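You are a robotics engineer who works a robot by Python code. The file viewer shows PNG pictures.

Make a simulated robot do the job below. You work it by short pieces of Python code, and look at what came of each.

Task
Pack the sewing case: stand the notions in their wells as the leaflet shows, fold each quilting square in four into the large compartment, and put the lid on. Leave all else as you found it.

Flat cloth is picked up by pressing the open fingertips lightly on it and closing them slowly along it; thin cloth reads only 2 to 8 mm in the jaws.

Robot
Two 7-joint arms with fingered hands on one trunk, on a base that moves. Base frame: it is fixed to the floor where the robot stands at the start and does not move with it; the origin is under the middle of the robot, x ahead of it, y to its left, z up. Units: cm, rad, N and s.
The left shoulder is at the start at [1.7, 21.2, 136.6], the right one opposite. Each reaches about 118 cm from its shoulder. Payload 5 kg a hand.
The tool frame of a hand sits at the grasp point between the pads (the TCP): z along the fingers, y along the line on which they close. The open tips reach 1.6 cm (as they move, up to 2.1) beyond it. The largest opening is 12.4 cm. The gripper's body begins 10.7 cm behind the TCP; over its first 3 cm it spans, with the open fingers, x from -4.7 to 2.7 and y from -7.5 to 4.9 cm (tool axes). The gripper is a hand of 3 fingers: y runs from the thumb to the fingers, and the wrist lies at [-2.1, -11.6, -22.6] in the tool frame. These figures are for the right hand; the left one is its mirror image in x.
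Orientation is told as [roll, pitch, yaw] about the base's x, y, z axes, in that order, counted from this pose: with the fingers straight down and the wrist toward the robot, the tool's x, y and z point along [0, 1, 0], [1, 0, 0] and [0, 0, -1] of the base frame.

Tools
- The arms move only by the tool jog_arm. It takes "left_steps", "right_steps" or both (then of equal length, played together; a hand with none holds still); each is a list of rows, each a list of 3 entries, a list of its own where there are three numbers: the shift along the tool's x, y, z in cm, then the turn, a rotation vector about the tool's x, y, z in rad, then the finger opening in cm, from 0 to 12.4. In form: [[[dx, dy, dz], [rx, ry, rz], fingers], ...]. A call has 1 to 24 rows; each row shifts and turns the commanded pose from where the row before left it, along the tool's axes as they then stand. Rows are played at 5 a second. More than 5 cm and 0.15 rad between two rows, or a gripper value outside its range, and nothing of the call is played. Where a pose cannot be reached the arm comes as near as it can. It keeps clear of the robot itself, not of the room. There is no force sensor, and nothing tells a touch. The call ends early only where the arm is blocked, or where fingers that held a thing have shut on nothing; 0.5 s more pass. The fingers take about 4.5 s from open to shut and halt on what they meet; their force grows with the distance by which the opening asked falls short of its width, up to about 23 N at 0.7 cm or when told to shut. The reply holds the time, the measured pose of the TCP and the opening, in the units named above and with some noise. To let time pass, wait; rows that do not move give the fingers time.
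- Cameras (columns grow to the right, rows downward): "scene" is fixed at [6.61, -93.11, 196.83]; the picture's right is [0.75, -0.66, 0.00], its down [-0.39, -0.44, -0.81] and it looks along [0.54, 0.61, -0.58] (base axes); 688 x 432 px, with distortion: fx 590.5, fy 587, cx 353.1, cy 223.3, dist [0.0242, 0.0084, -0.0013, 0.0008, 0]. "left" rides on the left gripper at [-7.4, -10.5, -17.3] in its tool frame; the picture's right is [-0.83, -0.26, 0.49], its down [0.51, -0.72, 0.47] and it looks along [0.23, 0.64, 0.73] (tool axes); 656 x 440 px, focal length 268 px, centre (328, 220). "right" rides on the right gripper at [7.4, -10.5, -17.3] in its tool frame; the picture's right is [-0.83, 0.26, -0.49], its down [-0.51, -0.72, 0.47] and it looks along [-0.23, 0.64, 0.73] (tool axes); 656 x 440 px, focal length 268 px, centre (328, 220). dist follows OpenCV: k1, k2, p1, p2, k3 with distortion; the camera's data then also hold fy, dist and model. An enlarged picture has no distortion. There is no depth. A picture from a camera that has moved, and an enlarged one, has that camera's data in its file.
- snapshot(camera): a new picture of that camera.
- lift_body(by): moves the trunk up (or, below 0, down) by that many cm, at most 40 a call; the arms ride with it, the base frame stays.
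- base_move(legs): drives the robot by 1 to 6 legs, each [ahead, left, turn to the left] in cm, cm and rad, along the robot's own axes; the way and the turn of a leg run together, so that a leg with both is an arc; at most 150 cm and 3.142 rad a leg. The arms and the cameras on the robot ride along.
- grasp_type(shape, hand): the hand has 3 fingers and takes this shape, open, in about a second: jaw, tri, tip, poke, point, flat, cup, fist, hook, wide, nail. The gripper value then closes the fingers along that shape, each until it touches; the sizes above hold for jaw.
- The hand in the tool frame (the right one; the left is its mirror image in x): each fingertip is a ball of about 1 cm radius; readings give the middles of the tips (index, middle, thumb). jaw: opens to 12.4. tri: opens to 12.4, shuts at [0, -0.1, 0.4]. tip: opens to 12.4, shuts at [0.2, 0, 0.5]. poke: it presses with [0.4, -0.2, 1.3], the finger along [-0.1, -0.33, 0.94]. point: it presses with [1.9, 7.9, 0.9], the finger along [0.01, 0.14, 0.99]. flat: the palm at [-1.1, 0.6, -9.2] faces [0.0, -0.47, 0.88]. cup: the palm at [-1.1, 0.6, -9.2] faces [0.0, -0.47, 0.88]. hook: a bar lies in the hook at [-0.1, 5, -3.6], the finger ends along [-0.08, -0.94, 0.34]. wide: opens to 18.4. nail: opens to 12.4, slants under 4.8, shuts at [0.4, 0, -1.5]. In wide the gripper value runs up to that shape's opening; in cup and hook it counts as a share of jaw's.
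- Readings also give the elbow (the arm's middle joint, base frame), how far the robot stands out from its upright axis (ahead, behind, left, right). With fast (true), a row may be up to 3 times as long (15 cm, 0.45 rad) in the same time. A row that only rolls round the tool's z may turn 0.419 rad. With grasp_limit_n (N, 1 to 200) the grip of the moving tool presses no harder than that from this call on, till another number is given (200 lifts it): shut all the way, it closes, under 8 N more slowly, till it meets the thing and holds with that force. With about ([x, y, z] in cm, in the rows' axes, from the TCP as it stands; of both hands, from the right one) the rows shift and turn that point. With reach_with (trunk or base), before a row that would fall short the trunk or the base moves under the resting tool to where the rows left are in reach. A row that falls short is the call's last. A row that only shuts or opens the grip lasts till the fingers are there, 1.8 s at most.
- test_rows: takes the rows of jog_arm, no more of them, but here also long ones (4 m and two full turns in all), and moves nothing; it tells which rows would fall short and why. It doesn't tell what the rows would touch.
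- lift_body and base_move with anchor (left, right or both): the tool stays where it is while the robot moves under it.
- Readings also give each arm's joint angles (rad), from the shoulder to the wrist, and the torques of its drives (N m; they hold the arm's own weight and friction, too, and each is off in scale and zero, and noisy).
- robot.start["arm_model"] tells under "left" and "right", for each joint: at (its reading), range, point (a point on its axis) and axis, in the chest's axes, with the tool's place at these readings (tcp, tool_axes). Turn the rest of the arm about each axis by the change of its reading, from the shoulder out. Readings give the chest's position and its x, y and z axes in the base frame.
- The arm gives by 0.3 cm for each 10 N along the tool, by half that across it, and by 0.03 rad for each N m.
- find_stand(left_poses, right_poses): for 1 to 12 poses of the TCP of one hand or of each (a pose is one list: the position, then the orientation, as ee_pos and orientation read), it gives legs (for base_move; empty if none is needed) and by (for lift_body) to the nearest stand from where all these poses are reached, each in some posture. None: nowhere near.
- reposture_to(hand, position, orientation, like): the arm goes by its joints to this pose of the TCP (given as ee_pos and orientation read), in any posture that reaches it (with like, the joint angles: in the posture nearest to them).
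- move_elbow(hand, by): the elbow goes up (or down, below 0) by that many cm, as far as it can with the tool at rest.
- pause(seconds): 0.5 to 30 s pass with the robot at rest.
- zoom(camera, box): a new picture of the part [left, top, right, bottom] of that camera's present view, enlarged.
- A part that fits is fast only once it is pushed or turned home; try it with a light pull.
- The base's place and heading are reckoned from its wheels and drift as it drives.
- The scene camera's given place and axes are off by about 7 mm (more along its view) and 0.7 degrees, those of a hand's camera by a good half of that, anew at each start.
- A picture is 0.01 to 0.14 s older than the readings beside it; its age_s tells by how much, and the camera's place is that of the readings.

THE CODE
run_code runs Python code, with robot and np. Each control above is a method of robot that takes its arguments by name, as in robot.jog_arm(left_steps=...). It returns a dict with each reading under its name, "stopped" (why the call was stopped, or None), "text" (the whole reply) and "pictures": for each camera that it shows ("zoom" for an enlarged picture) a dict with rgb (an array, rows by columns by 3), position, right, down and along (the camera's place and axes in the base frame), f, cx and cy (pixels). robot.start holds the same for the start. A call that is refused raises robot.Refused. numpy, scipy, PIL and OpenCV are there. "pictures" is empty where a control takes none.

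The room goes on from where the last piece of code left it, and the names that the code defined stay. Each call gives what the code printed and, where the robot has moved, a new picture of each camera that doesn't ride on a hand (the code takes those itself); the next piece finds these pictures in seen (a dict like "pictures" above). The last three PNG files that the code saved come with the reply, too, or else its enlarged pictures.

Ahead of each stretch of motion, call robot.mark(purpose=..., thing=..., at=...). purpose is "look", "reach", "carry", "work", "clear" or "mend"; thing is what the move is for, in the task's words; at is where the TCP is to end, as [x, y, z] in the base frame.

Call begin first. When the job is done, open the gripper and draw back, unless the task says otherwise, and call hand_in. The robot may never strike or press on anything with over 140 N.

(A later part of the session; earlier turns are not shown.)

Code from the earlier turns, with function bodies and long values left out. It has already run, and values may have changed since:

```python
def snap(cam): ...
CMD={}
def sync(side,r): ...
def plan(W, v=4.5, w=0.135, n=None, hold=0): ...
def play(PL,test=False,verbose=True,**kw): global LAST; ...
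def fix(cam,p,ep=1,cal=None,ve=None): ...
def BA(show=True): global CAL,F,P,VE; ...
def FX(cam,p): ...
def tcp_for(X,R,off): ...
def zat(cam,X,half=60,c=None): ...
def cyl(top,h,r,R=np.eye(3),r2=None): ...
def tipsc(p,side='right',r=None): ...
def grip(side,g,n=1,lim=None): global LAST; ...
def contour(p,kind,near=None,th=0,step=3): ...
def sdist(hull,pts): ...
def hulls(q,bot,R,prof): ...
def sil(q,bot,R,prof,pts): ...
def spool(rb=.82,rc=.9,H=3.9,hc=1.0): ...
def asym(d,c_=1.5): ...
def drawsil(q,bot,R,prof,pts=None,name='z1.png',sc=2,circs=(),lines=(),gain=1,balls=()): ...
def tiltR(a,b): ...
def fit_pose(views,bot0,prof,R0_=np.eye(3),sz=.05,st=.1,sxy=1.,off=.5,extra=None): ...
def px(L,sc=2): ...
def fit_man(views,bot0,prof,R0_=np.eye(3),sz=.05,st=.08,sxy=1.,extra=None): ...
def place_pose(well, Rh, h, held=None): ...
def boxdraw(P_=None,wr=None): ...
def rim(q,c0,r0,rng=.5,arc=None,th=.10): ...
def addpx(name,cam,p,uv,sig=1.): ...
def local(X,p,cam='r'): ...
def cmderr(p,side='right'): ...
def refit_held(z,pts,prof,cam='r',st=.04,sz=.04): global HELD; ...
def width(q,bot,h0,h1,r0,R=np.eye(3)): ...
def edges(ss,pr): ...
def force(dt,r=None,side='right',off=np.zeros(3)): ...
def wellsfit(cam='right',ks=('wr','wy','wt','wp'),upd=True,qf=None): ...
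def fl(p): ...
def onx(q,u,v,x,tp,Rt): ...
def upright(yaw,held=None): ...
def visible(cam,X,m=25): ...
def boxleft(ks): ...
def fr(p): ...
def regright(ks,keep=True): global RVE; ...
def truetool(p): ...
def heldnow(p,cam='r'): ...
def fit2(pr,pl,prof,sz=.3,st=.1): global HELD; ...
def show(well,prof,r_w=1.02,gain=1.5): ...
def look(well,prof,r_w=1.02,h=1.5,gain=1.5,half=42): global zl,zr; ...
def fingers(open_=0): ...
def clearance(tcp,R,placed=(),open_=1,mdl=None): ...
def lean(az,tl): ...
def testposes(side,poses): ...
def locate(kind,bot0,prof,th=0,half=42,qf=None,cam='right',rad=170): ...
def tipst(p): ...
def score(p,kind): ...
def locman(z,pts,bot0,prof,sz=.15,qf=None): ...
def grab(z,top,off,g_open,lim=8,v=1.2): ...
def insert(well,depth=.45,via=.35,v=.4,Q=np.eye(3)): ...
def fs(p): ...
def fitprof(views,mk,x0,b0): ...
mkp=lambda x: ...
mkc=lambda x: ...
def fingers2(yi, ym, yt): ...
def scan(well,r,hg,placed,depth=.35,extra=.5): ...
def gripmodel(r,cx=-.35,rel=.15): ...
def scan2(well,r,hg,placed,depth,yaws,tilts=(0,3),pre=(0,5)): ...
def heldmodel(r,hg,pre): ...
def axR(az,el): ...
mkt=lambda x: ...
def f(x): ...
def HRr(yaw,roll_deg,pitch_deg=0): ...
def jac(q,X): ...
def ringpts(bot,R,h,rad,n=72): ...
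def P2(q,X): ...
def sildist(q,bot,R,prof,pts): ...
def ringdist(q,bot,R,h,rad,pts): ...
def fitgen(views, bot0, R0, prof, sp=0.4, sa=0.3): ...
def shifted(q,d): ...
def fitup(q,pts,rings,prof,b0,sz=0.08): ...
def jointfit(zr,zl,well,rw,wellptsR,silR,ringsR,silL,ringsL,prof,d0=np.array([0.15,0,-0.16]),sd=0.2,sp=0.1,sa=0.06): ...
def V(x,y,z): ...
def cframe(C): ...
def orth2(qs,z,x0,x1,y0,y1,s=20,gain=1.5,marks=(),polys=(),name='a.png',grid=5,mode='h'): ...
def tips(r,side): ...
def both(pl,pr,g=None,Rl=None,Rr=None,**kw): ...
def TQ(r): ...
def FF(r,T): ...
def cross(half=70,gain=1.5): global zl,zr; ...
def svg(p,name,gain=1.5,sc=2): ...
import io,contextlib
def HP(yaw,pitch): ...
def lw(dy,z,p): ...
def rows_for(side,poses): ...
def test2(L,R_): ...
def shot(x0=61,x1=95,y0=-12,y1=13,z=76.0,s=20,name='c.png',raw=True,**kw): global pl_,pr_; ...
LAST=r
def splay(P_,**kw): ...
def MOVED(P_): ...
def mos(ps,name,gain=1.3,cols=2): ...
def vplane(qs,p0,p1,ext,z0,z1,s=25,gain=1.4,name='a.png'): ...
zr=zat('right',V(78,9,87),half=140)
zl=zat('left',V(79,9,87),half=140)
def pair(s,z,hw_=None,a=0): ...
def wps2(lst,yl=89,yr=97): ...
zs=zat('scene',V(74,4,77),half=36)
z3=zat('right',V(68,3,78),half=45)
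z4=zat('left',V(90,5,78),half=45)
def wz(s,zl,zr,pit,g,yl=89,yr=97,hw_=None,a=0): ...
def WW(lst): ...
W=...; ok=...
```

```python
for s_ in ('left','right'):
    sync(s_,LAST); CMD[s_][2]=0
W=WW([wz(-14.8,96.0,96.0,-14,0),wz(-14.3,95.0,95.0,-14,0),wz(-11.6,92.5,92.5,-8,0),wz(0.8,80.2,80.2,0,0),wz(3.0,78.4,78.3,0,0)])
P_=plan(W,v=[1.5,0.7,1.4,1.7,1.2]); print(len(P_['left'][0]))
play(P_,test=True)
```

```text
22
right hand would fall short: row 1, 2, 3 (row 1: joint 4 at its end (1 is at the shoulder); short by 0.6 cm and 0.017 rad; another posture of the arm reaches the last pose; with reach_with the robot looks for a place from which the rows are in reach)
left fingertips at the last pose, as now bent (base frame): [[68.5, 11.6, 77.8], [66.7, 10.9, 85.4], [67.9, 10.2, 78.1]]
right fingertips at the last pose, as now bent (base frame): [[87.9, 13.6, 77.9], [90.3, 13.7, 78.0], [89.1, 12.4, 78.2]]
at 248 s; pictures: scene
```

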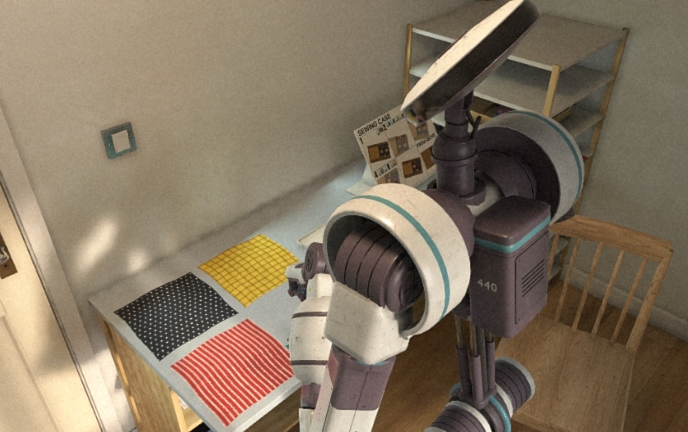

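```python
W=WW([wz(-13.2,93.4,92.6,-10,0),wz(-13.2,96.0,96.0,-22,0),wz(-12.8,95.0,95.0,-22,0),wz(-10.1,92.5,92.5,-14,0),wz(2.3,80.2,80.2,0,0),wz(4.3,78.5,78.4,0,0)])
P_=plan(W,v=[1.5,1.5,0.7,1.4,1.8,1.2]); print(len(P_['left'][0]))
buf=io.StringIO()
with contextlib.redirect_stdout(buf): play(P_,test=True)
print(buf.getvalue())
if 'every row is in reach' in buf.getvalue():
    robot.mark(purpose='mend',thing='teal quilting square',at=list(W['left'][-1][0]))
    r,ok=splay(P_)
    shot(58,100,-14,22,76.0,20)
```

```text
21
every row is in reach
left fingertips at the last pose, as now bent (base frame): [[68.5, 12.9, 77.9], [66.7, 12.1, 85.5], [67.9, 11.5, 78.2]]
right fingertips at the last pose, as now bent (base frame): [[87.8, 14.9, 78.0], [90.2, 14.9, 78.1], [89.0, 13.7, 78.3]]

left t 252.8 pos [67.97, 12.37, 78.45] err [-0.11 -0.07 -0.05] rot err [-0.004, 0.0, 0.006] open 0.05 elbow [31.4, -27.11, 99.88] chest z 137.03
right t 252.8 pos [88.81, 14.13, 78.46] err [ 0.1  -0.    0.06] rot err [0.0, -0.002, -0.002] open 0.35 elbow [127.39, -24.11, 101.9] chest z 137.03
at 253 s; pictures: scene, a.png, b.png, c.png
```

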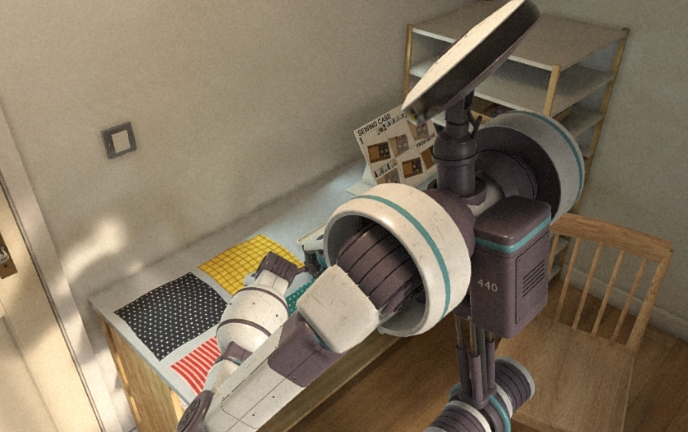

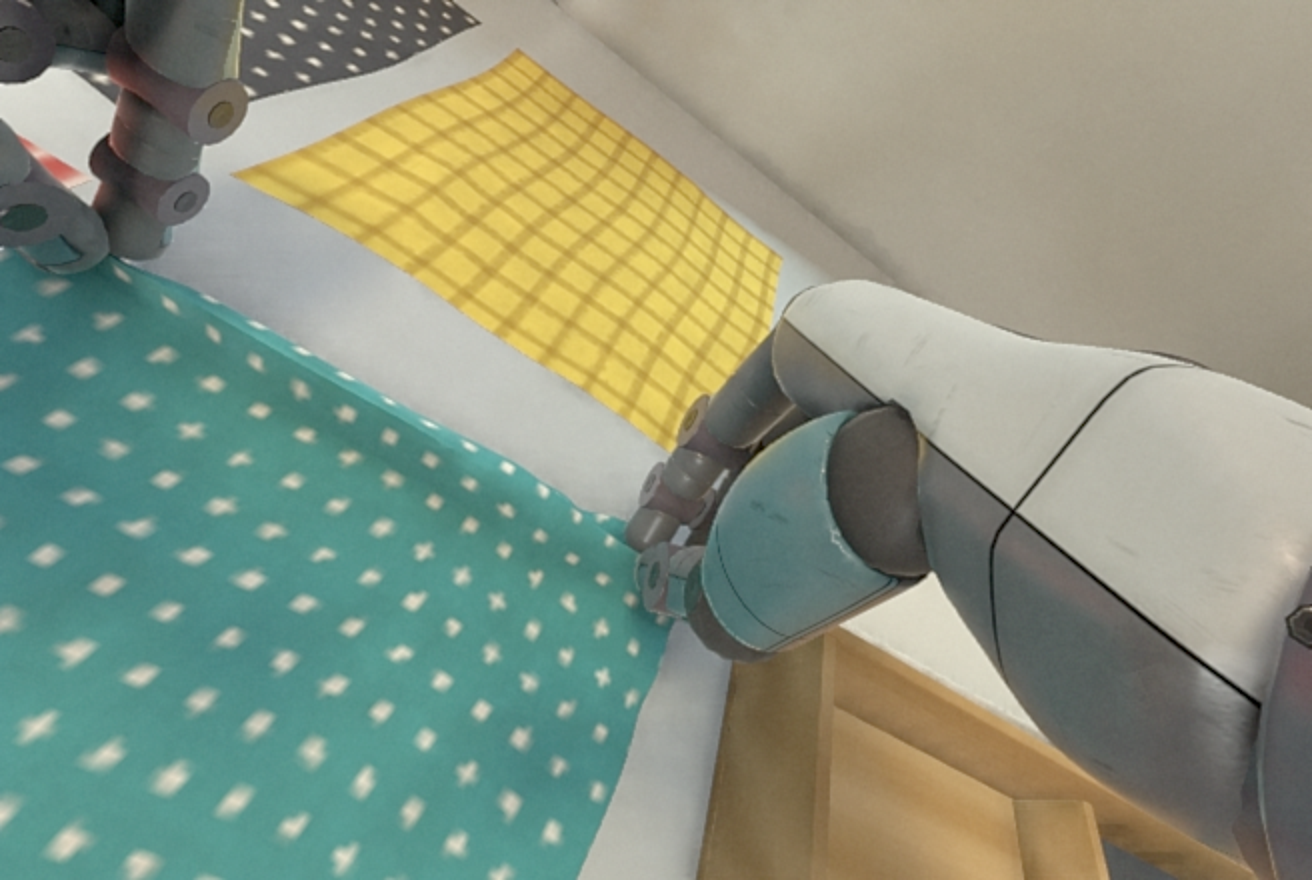

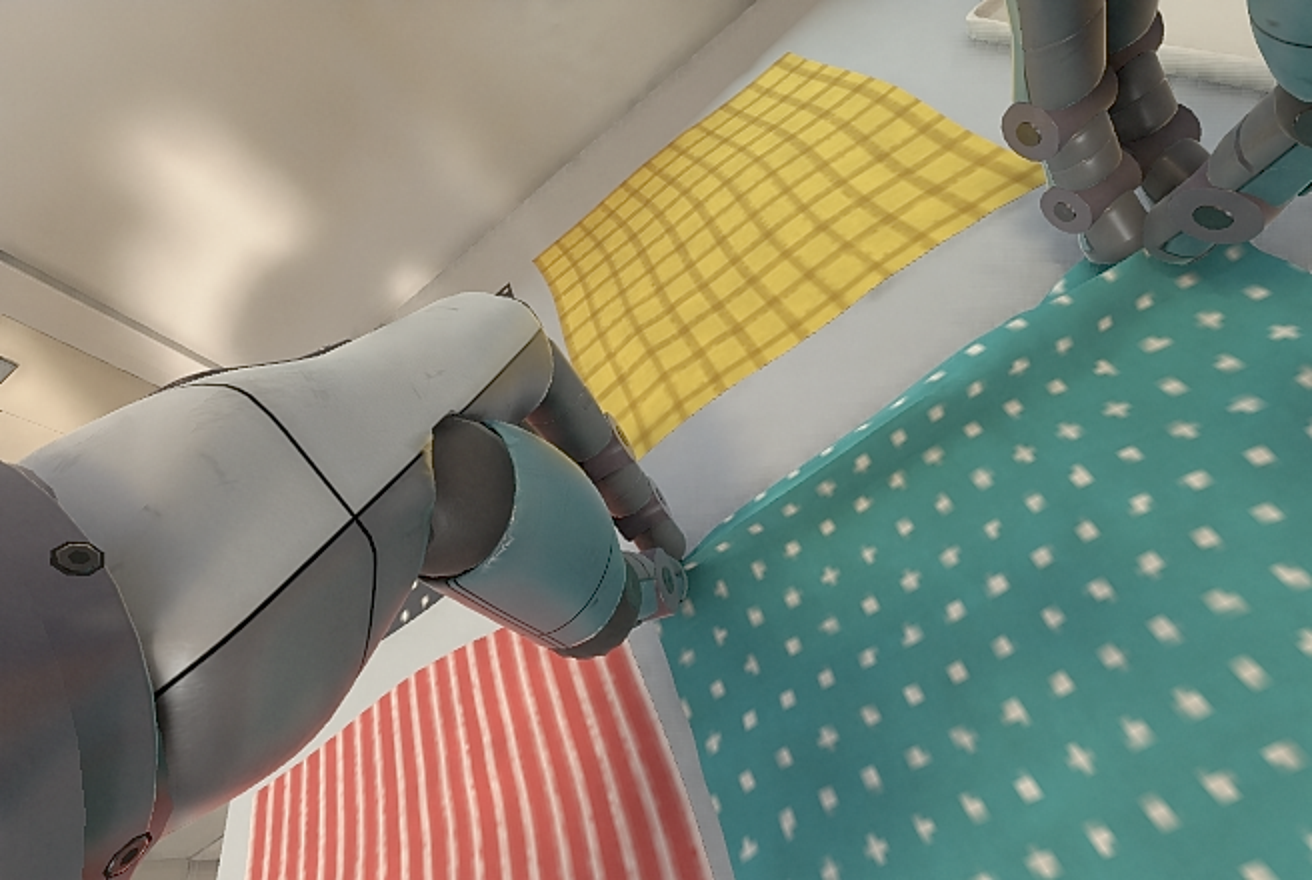

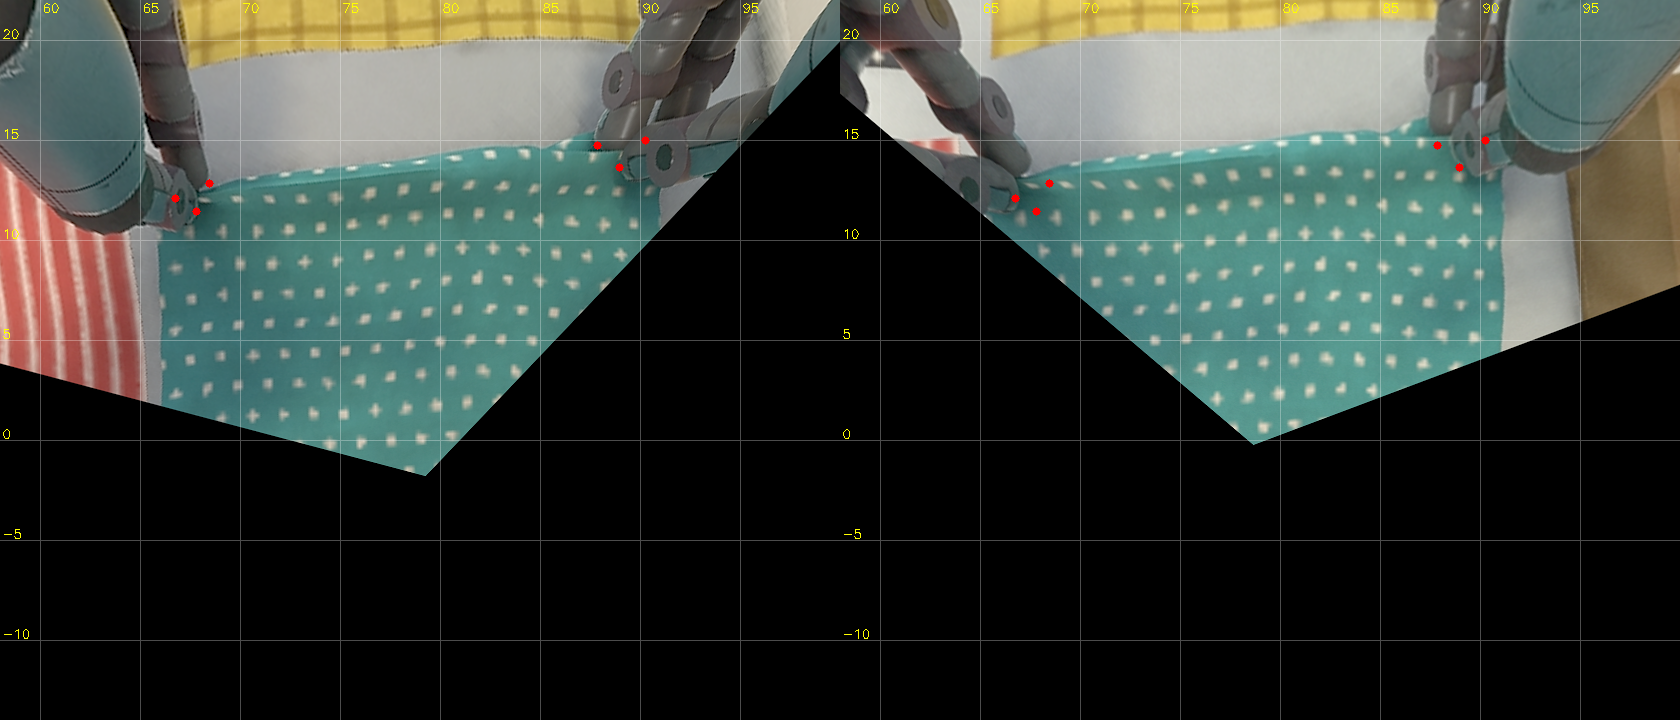

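```python
W=WW([wz(5.5,78.5,78.4,0,2.4)])
robot.mark(purpose='mend',thing='teal quilting square',at=list(W['left'][-1][0]))
r,ok=splay(plan(W,n=4))
W=WW([wz(5.0,80.8,80.8,0,3.6,89,98),wz(-1.2,81.0,81.0,0,5.0,89,100,hw_=10.5)])
robot.mark(purpose='mend',thing='teal quilting square',at=list(W['left'][-1][0]))
r,ok=splay(plan(W,v=[1.2,2.0]))
shot(58,100,-14,22,75.9,20)
```

```text
left t 254.1 pos [67.85, 13.61, 78.44] err [-0.13 -0.02 -0.06] rot err [-0.004, 0.0, 0.006] open 2.08 elbow [31.71, -26.39, 99.9] chest z 137.03
right t 254.1 pos [88.68, 15.35, 78.36] err [ 0.07  0.02 -0.04] rot err [0.0, -0.002, -0.002] open 2.38 elbow [126.91, -23.4, 101.8] chest z 137.03
left t 256.0 pos [68.3, 6.9, 80.96] err [-0.08 -0.04 -0.04] rot err [-0.004, 0.002, 0.006] open 4.7 elbow [29.69, -29.72, 99.92] chest z 137.0
right t 256.0 pos [89.4, 8.7, 81.02] err [0.09 0.04 0.02] rot err [0.008, -0.003, -0.007] open 4.95 elbow [130.5, -26.7, 103.51] chest z 137.0
at 256 s; pictures: scene, a.png, b.png, c.png
```

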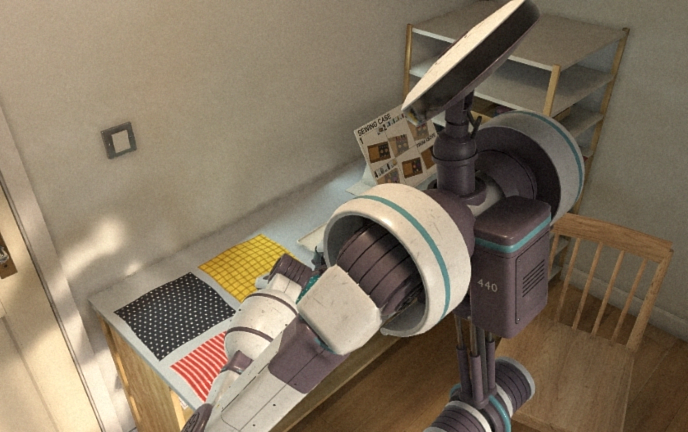

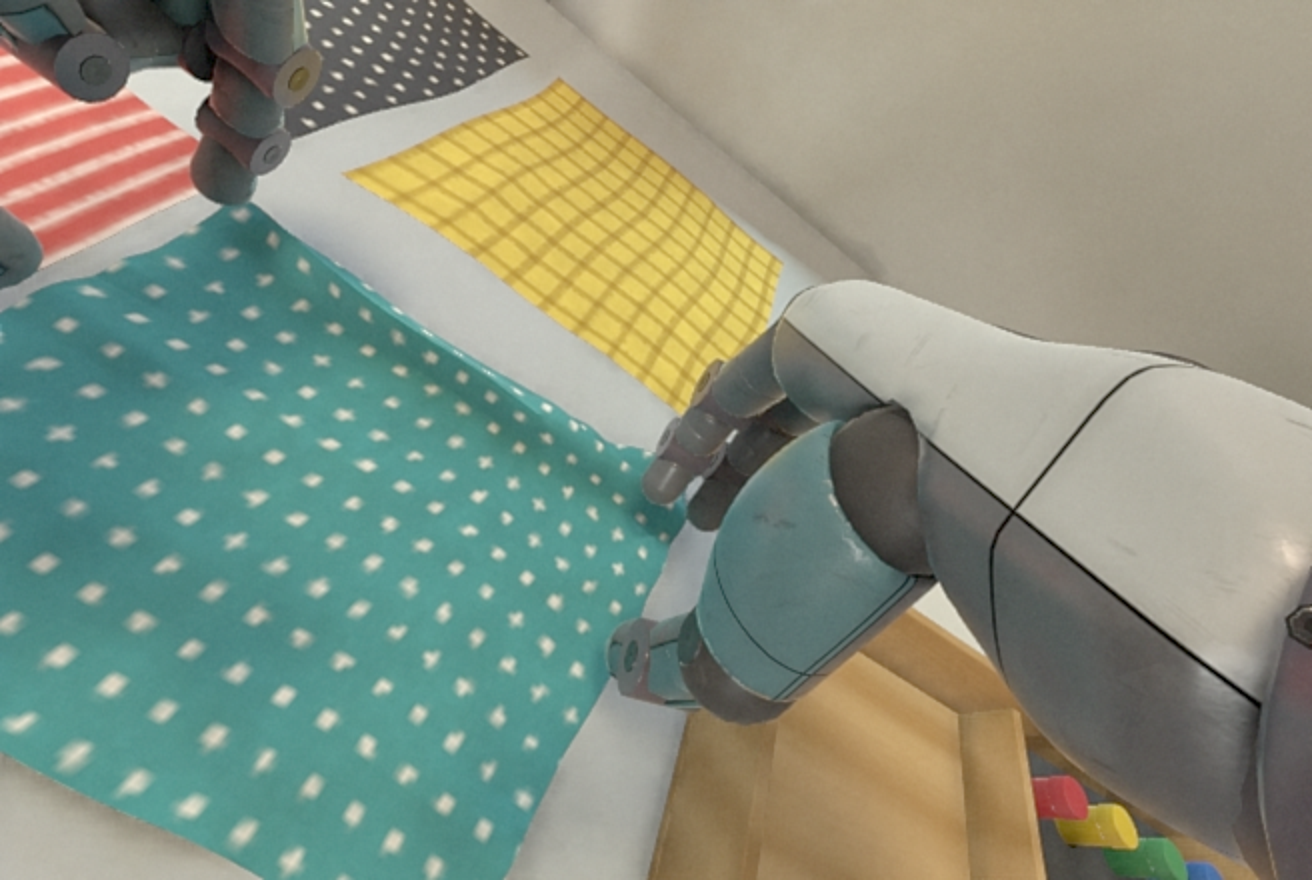

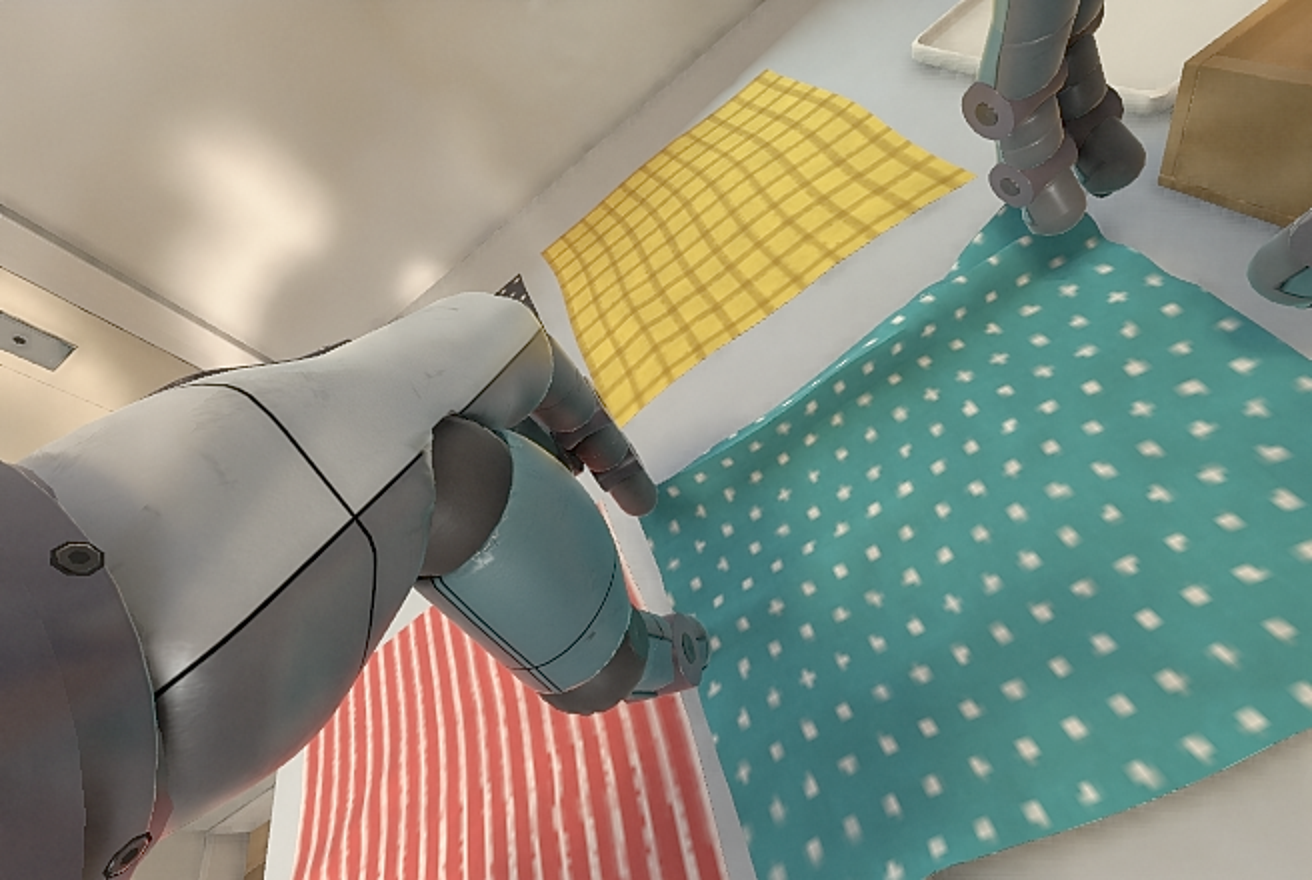

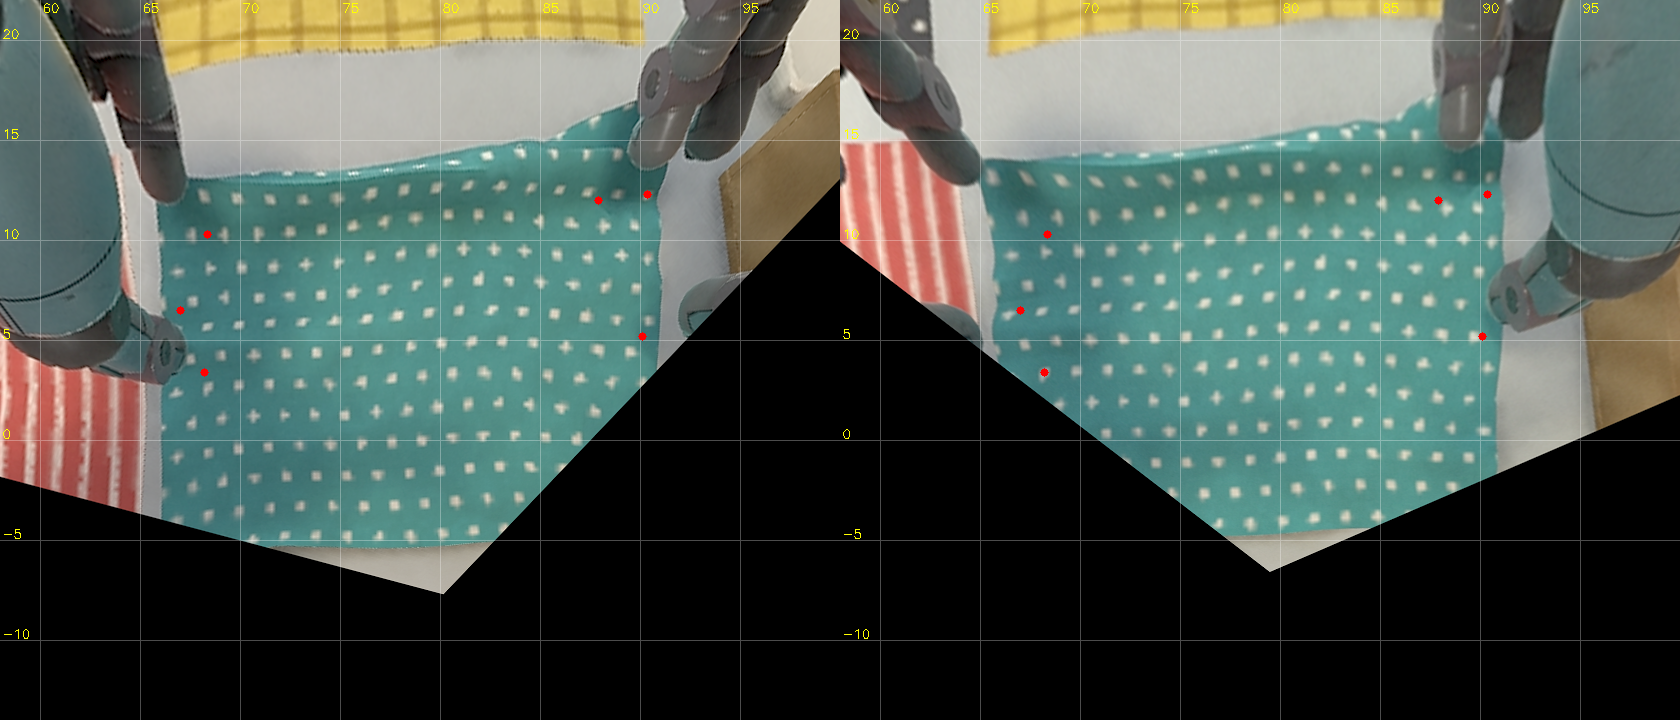

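```python
RL=HP(89,1.2); RR=HP(94,1.0)
pL=V(68.2,6.85,0); pR=V(88.5,7.85,0)
robot.mark(purpose='mend',thing='teal quilting square',at=[68.2,6.85,77.3])
r,ok=splay(plan({'left':[(pL+V(0,0,78.6),RL,5),(pL+V(0,0,77.75),RL,5)],'right':[(pR+V(0,0,78.6),RR,5),(pR+V(0,0,77.7),RR,5)]},v=[1.3,0.5]))
T0=TQ(r); print(r['left_fingertips'],r['right_fingertips'])
q0l=fix('l',snap('left')); q0r=fix('r',snap('right'))
r,ok=splay(plan({'left':[(pL+V(0,0,77.22),RL,5)],'right':[(pR+V(0,0,77.15),RR,5)]},v=0.3))
print(FF(r,T0)); print(r['left_fingertips'],r['right_fingertips'])
shot(62,95,-8,18,75.9,24,raw=False)
```

```text
left t 257.3 pos [68.12, 6.83, 77.75] err [-0.08 -0.02  0.  ] rot err [-0.003, 0.005, 0.004] open 4.72 elbow [30.0, -30.99, 99.21] chest z 137.01
right t 257.3 pos [88.59, 7.84, 77.75] err [ 0.09 -0.01  0.05] rot err [0.002, -0.002, -0.006] open 4.95 elbow [128.6, -28.09, 101.2] chest z 137.01
[[0.02, 3.41, 0.53], [1.29, -0.4, -5.71], [0.04, -3.52, 0.32]] [[0.9, 3.5, 0.49], [-1.56, 3.39, 0.48], [-0.07, -3.58, 0.35]]
left t 258.2 pos [68.12, 6.76, 77.28] err [-0.08 -0.09  0.06] rot err [-0.005, 0.005, 0.006] open 4.75 elbow [30.11, -31.1, 99.09] chest z 137.02
right t 258.2 pos [88.55, 7.82, 77.41] err [ 0.05 -0.03  0.26] rot err [-0.001, -0.0, -0.006] open 5.0 elbow [128.5, -28.21, 101.09] chest z 137.02
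{'left': array([0. , 1.5, 1.1]), 'right': array([-0.4,  0.2,  5.7])}
[[0.02, 3.41, 0.53], [1.29, -0.4, -5.71], [0.16, -3.48, 0.33]] [[0.9, 3.5, 0.49], [-1.56, 3.39, 0.48], [-0.07, -3.63, 0.25]]
at 258 s; pictures: scene, c.png
```

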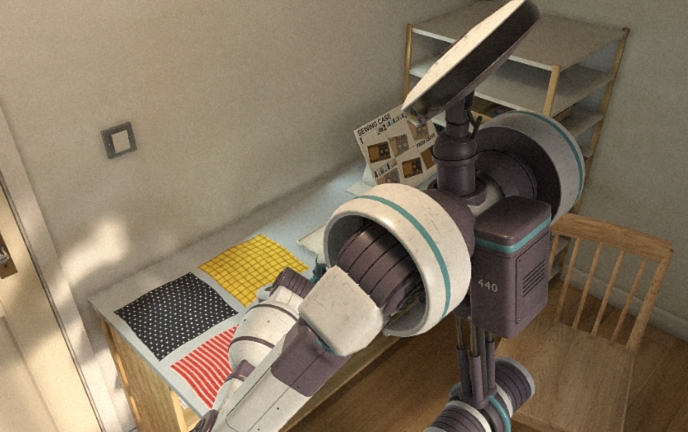

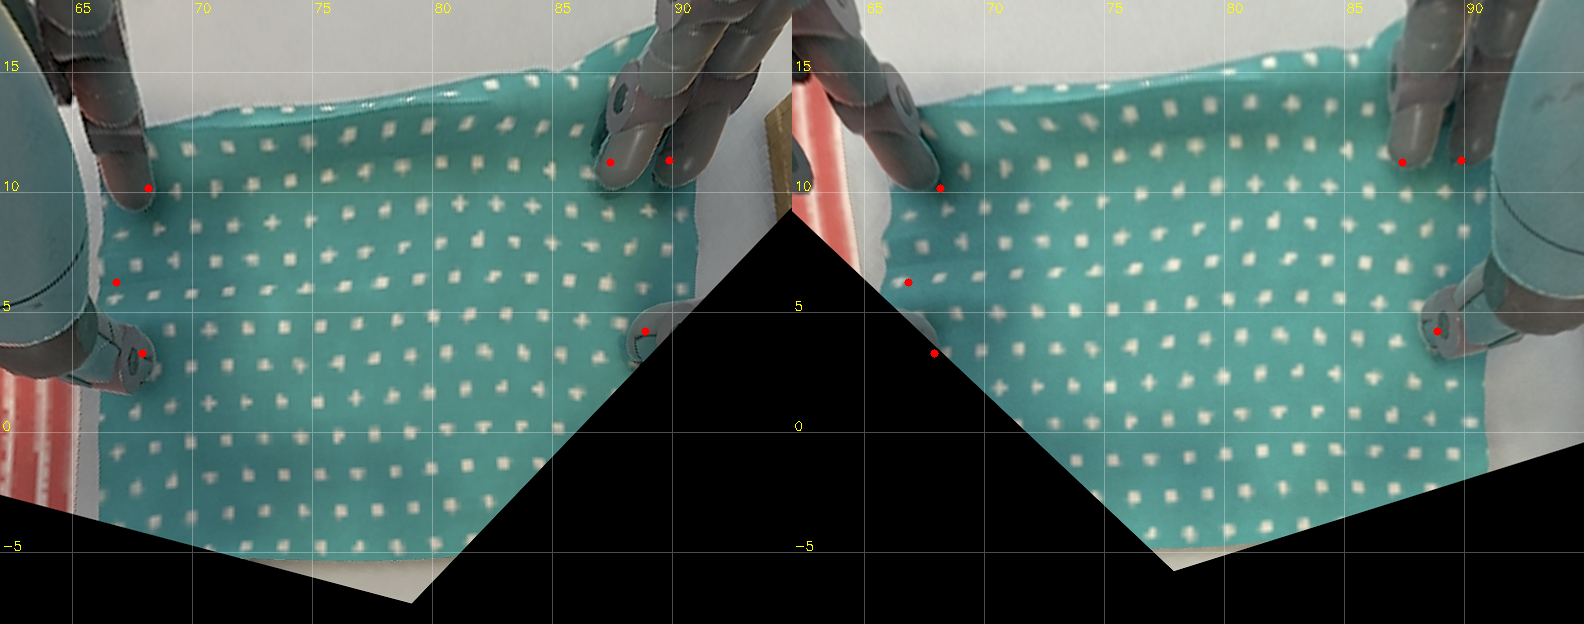

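```python
for s_ in ('left','right'):
    dt=np.array(r[s_+'_joint torques'])-T0[s_]; print(s_,np.round(dt,2))
    for yy in (-3.5,0,3.5):
        f_,res=force(dt,r,s_,off=V(0,yy,1.4)); print('  ',yy,np.round(f_,1),res)
z3=zat('right',V(68.2,10.2,76.3),half=28); z4=zat('left',V(88.5,11.3,76.3),half=28)
z5=zat('left',V(68.2,10.2,76.3),half=28); z6=zat('right',V(88.5,11.3,76.3),half=28)
mos([z3,z4,z5,z6],'b.png',1.7)
```

```text
left [-0.58  0.13 -1.32 -0.48  0.44 -0.26 -0.08]
   -3.5 [0.1 1.7 0.9] [1.08]
   0 [0.  1.5 1. ] [1.01]
   3.5 [-0.   1.3  1.1] [0.94]
right [-2.05  0.05 -1.28 -2.93  0.62 -0.59 -0.16]
   -3.5 [-0.6  1.   5.4] [3.76]
   0 [-0.4  0.2  5.7] [2.58]
   3.5 [-0.3 -0.5  5.8] [1.73]
at 258 s; pictures: b.png
```

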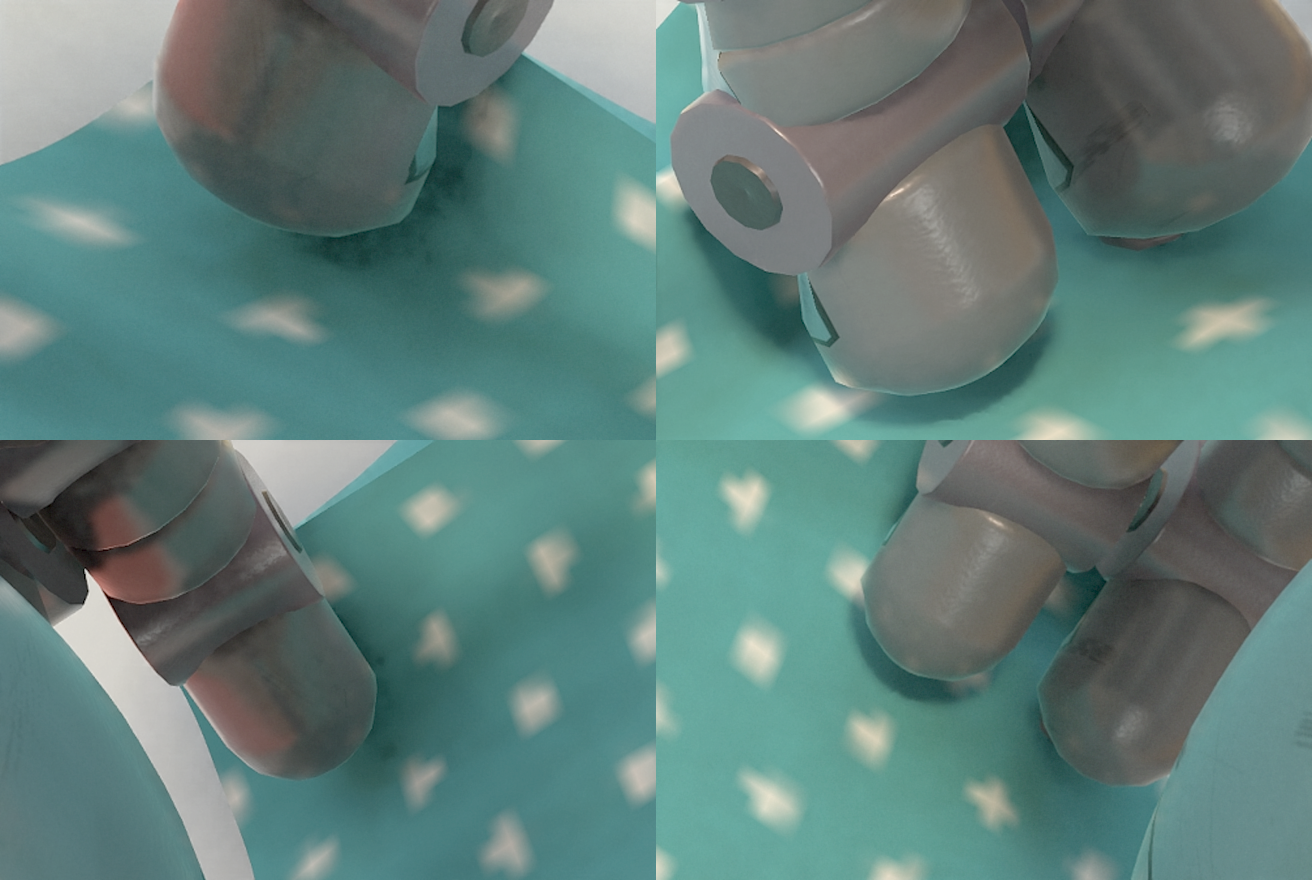

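```python
RL=HP(89,0.3)
r,ok=splay(plan({'left':[(pL+V(0,0,77.1),RL,5)]},n=1))
print(FF(r,T0)); print(r['left_fingertips'],r['right_fingertips'])
def close_to(gs,sides=('left','right'),lim=12,dz=None):
    global LAST
    args={s_+'_steps':[[[0,0,0 if dz is None else dz[s_][i]],[0,0,0],float(g)] for i,g in enumerate(gs)] for s_ in sides}
    r=robot.jog_arm(**args,grasp_limit_n=lim); LAST=r
    for s_ in sides:
        CMD[s_][2]=float(gs[-1])
        if dz is not None: CMD[s_][0]=CMD[s_][0]+CMD[s_][1][:,2]*sum(dz[s_])
        print(s_,'t',r['t'],'open',r[s_+'_opening'],r[s_+'_fingertips'],r[s_+'_ee_pos'],r['stopped'])
    return r
robot.mark(purpose='mend',thing='teal quilting square',at=[68.2,6.85,77.2])
r=close_to(np.arange(4.65,2.5,-0.35)); print(FF(r,T0))
shot(62,95,-8,18,75.9,24,raw=True)
```

```text
left t 258.9 pos [68.09, 6.78, 77.25] err [-0.11 -0.07  0.15] rot err [-0.005, 0.003, 0.004] open 4.83 elbow [30.12, -30.81, 99.1] chest z 137.01
{'left': array([-1. ,  1.1,  3.6]), 'right': array([-0.7, -0.2,  7.3])}
[[0.02, 3.41, 0.53], [1.29, -0.4, -5.71], [-0.02, -3.52, 0.37]] [[0.9, 3.5, 0.49], [-1.56, 3.39, 0.48], [-0.05, -3.45, 0.44]]
left t 261.6 open 1.73 [[-0.35, 1.47, 0.41], [1.21, -0.44, -6.66], [0.01, -1.47, 0.16]] [68.11, 6.81, 77.21] None
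right t 261.6 open 2.2 [[0.95, 1.88, 0.45], [-1.65, 2.09, 0.45], [0.03, -1.45, 0.16]] [88.56, 7.91, 77.3] None
{'left': array([0.2, 1.2, 1.1]), 'right': array([-0.8,  1.5,  4.4])}
at 262 s; pictures: scene, a.png, b.png, c.png
```

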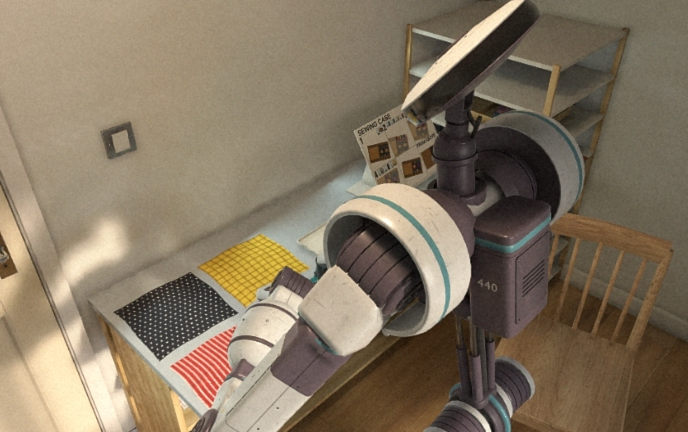

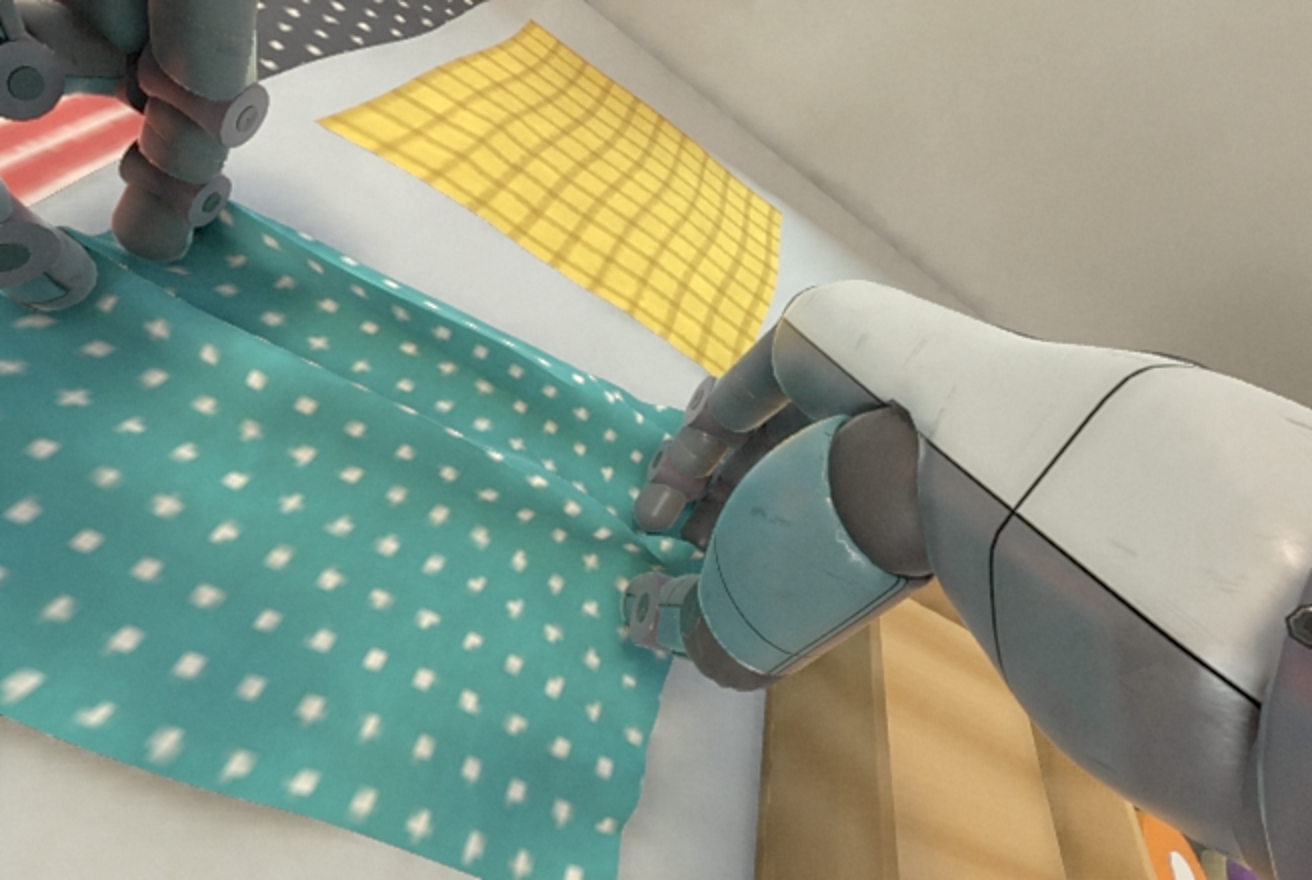

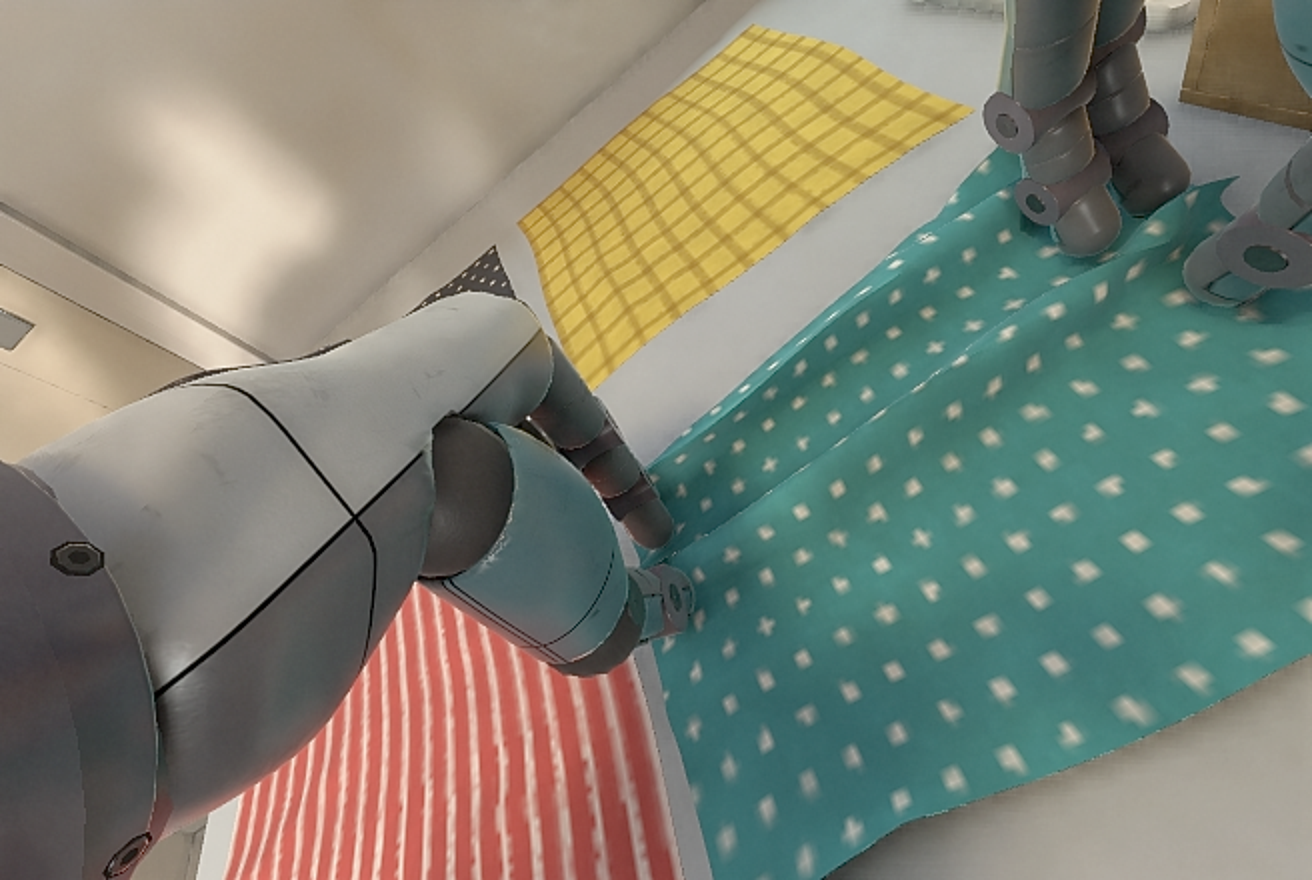

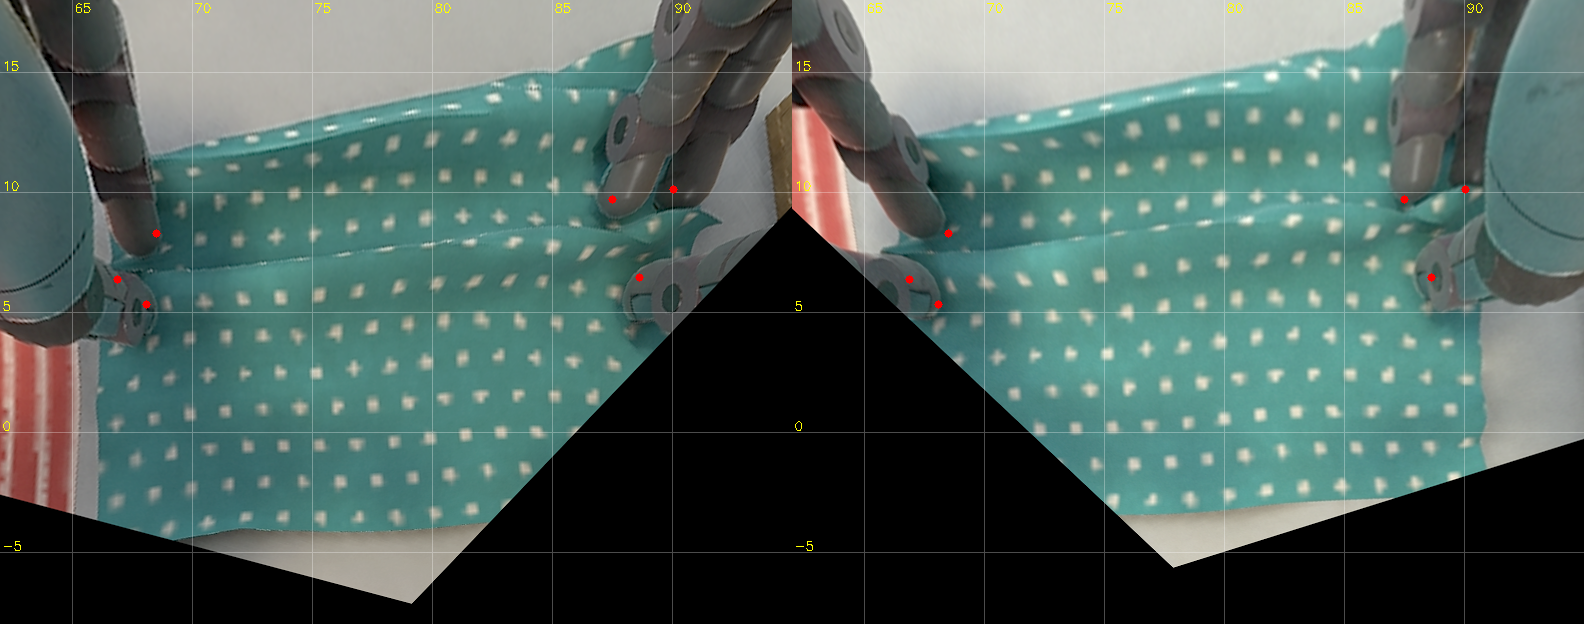

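```python
robot.mark(purpose='mend',thing='teal quilting square',at=[68.2,6.85,80.2])
r=close_to([1.6,1.3,0,0],dz={'left':[0.08,0,0,0],'right':[0,0,0,0]}); print(FF(r,T0))
if r['stopped']:
    for s_ in ('left','right'): sync(s_,r); CMD[s_][2]=0
shot(62,95,-8,18,75.9,24,raw=False,name='a.png')
r,ok=splay(plan({'left':[(pL+V(0,0,80.2),RL,0)],'right':[(pR+V(0,0,80.2),RR,0)]},v=1.0))
shot(62,95,-8,18,75.9,24,raw=False)
cross(); mos([zr,zl],'b.png',1.5); 
```

```text
left t 263.7 open 0.8 [[-0.42, 0.91, 0.44], [1.33, -0.34, -7.0], [-0.03, -0.93, 0.26]] [68.11, 6.84, 77.18] None
right t 263.7 open 1.3 [[0.86, 1.11, 0.31], [-1.66, 1.29, 0.36], [-0.05, -0.79, -0.04]] [88.56, 7.88, 77.2] None
{'left': array([0. , 0.8, 2.4]), 'right': array([-0.9,  1.3, -0.5])}
left t 265.8 pos [68.05, 6.83, 80.17] err [-0.15 -0.02 -0.03] rot err [-0.003, 0.005, 0.006] open 0.57 elbow [29.6, -30.09, 99.8] chest z 137.0
right t 265.8 pos [88.52, 7.89, 80.27] err [0.02 0.04 0.07] rot err [0.002, 0.0, -0.006] open 0.88 elbow [128.88, -27.71, 101.59] chest z 137.0
at 267 s; pictures: scene, c.png, a.png, b.png
```

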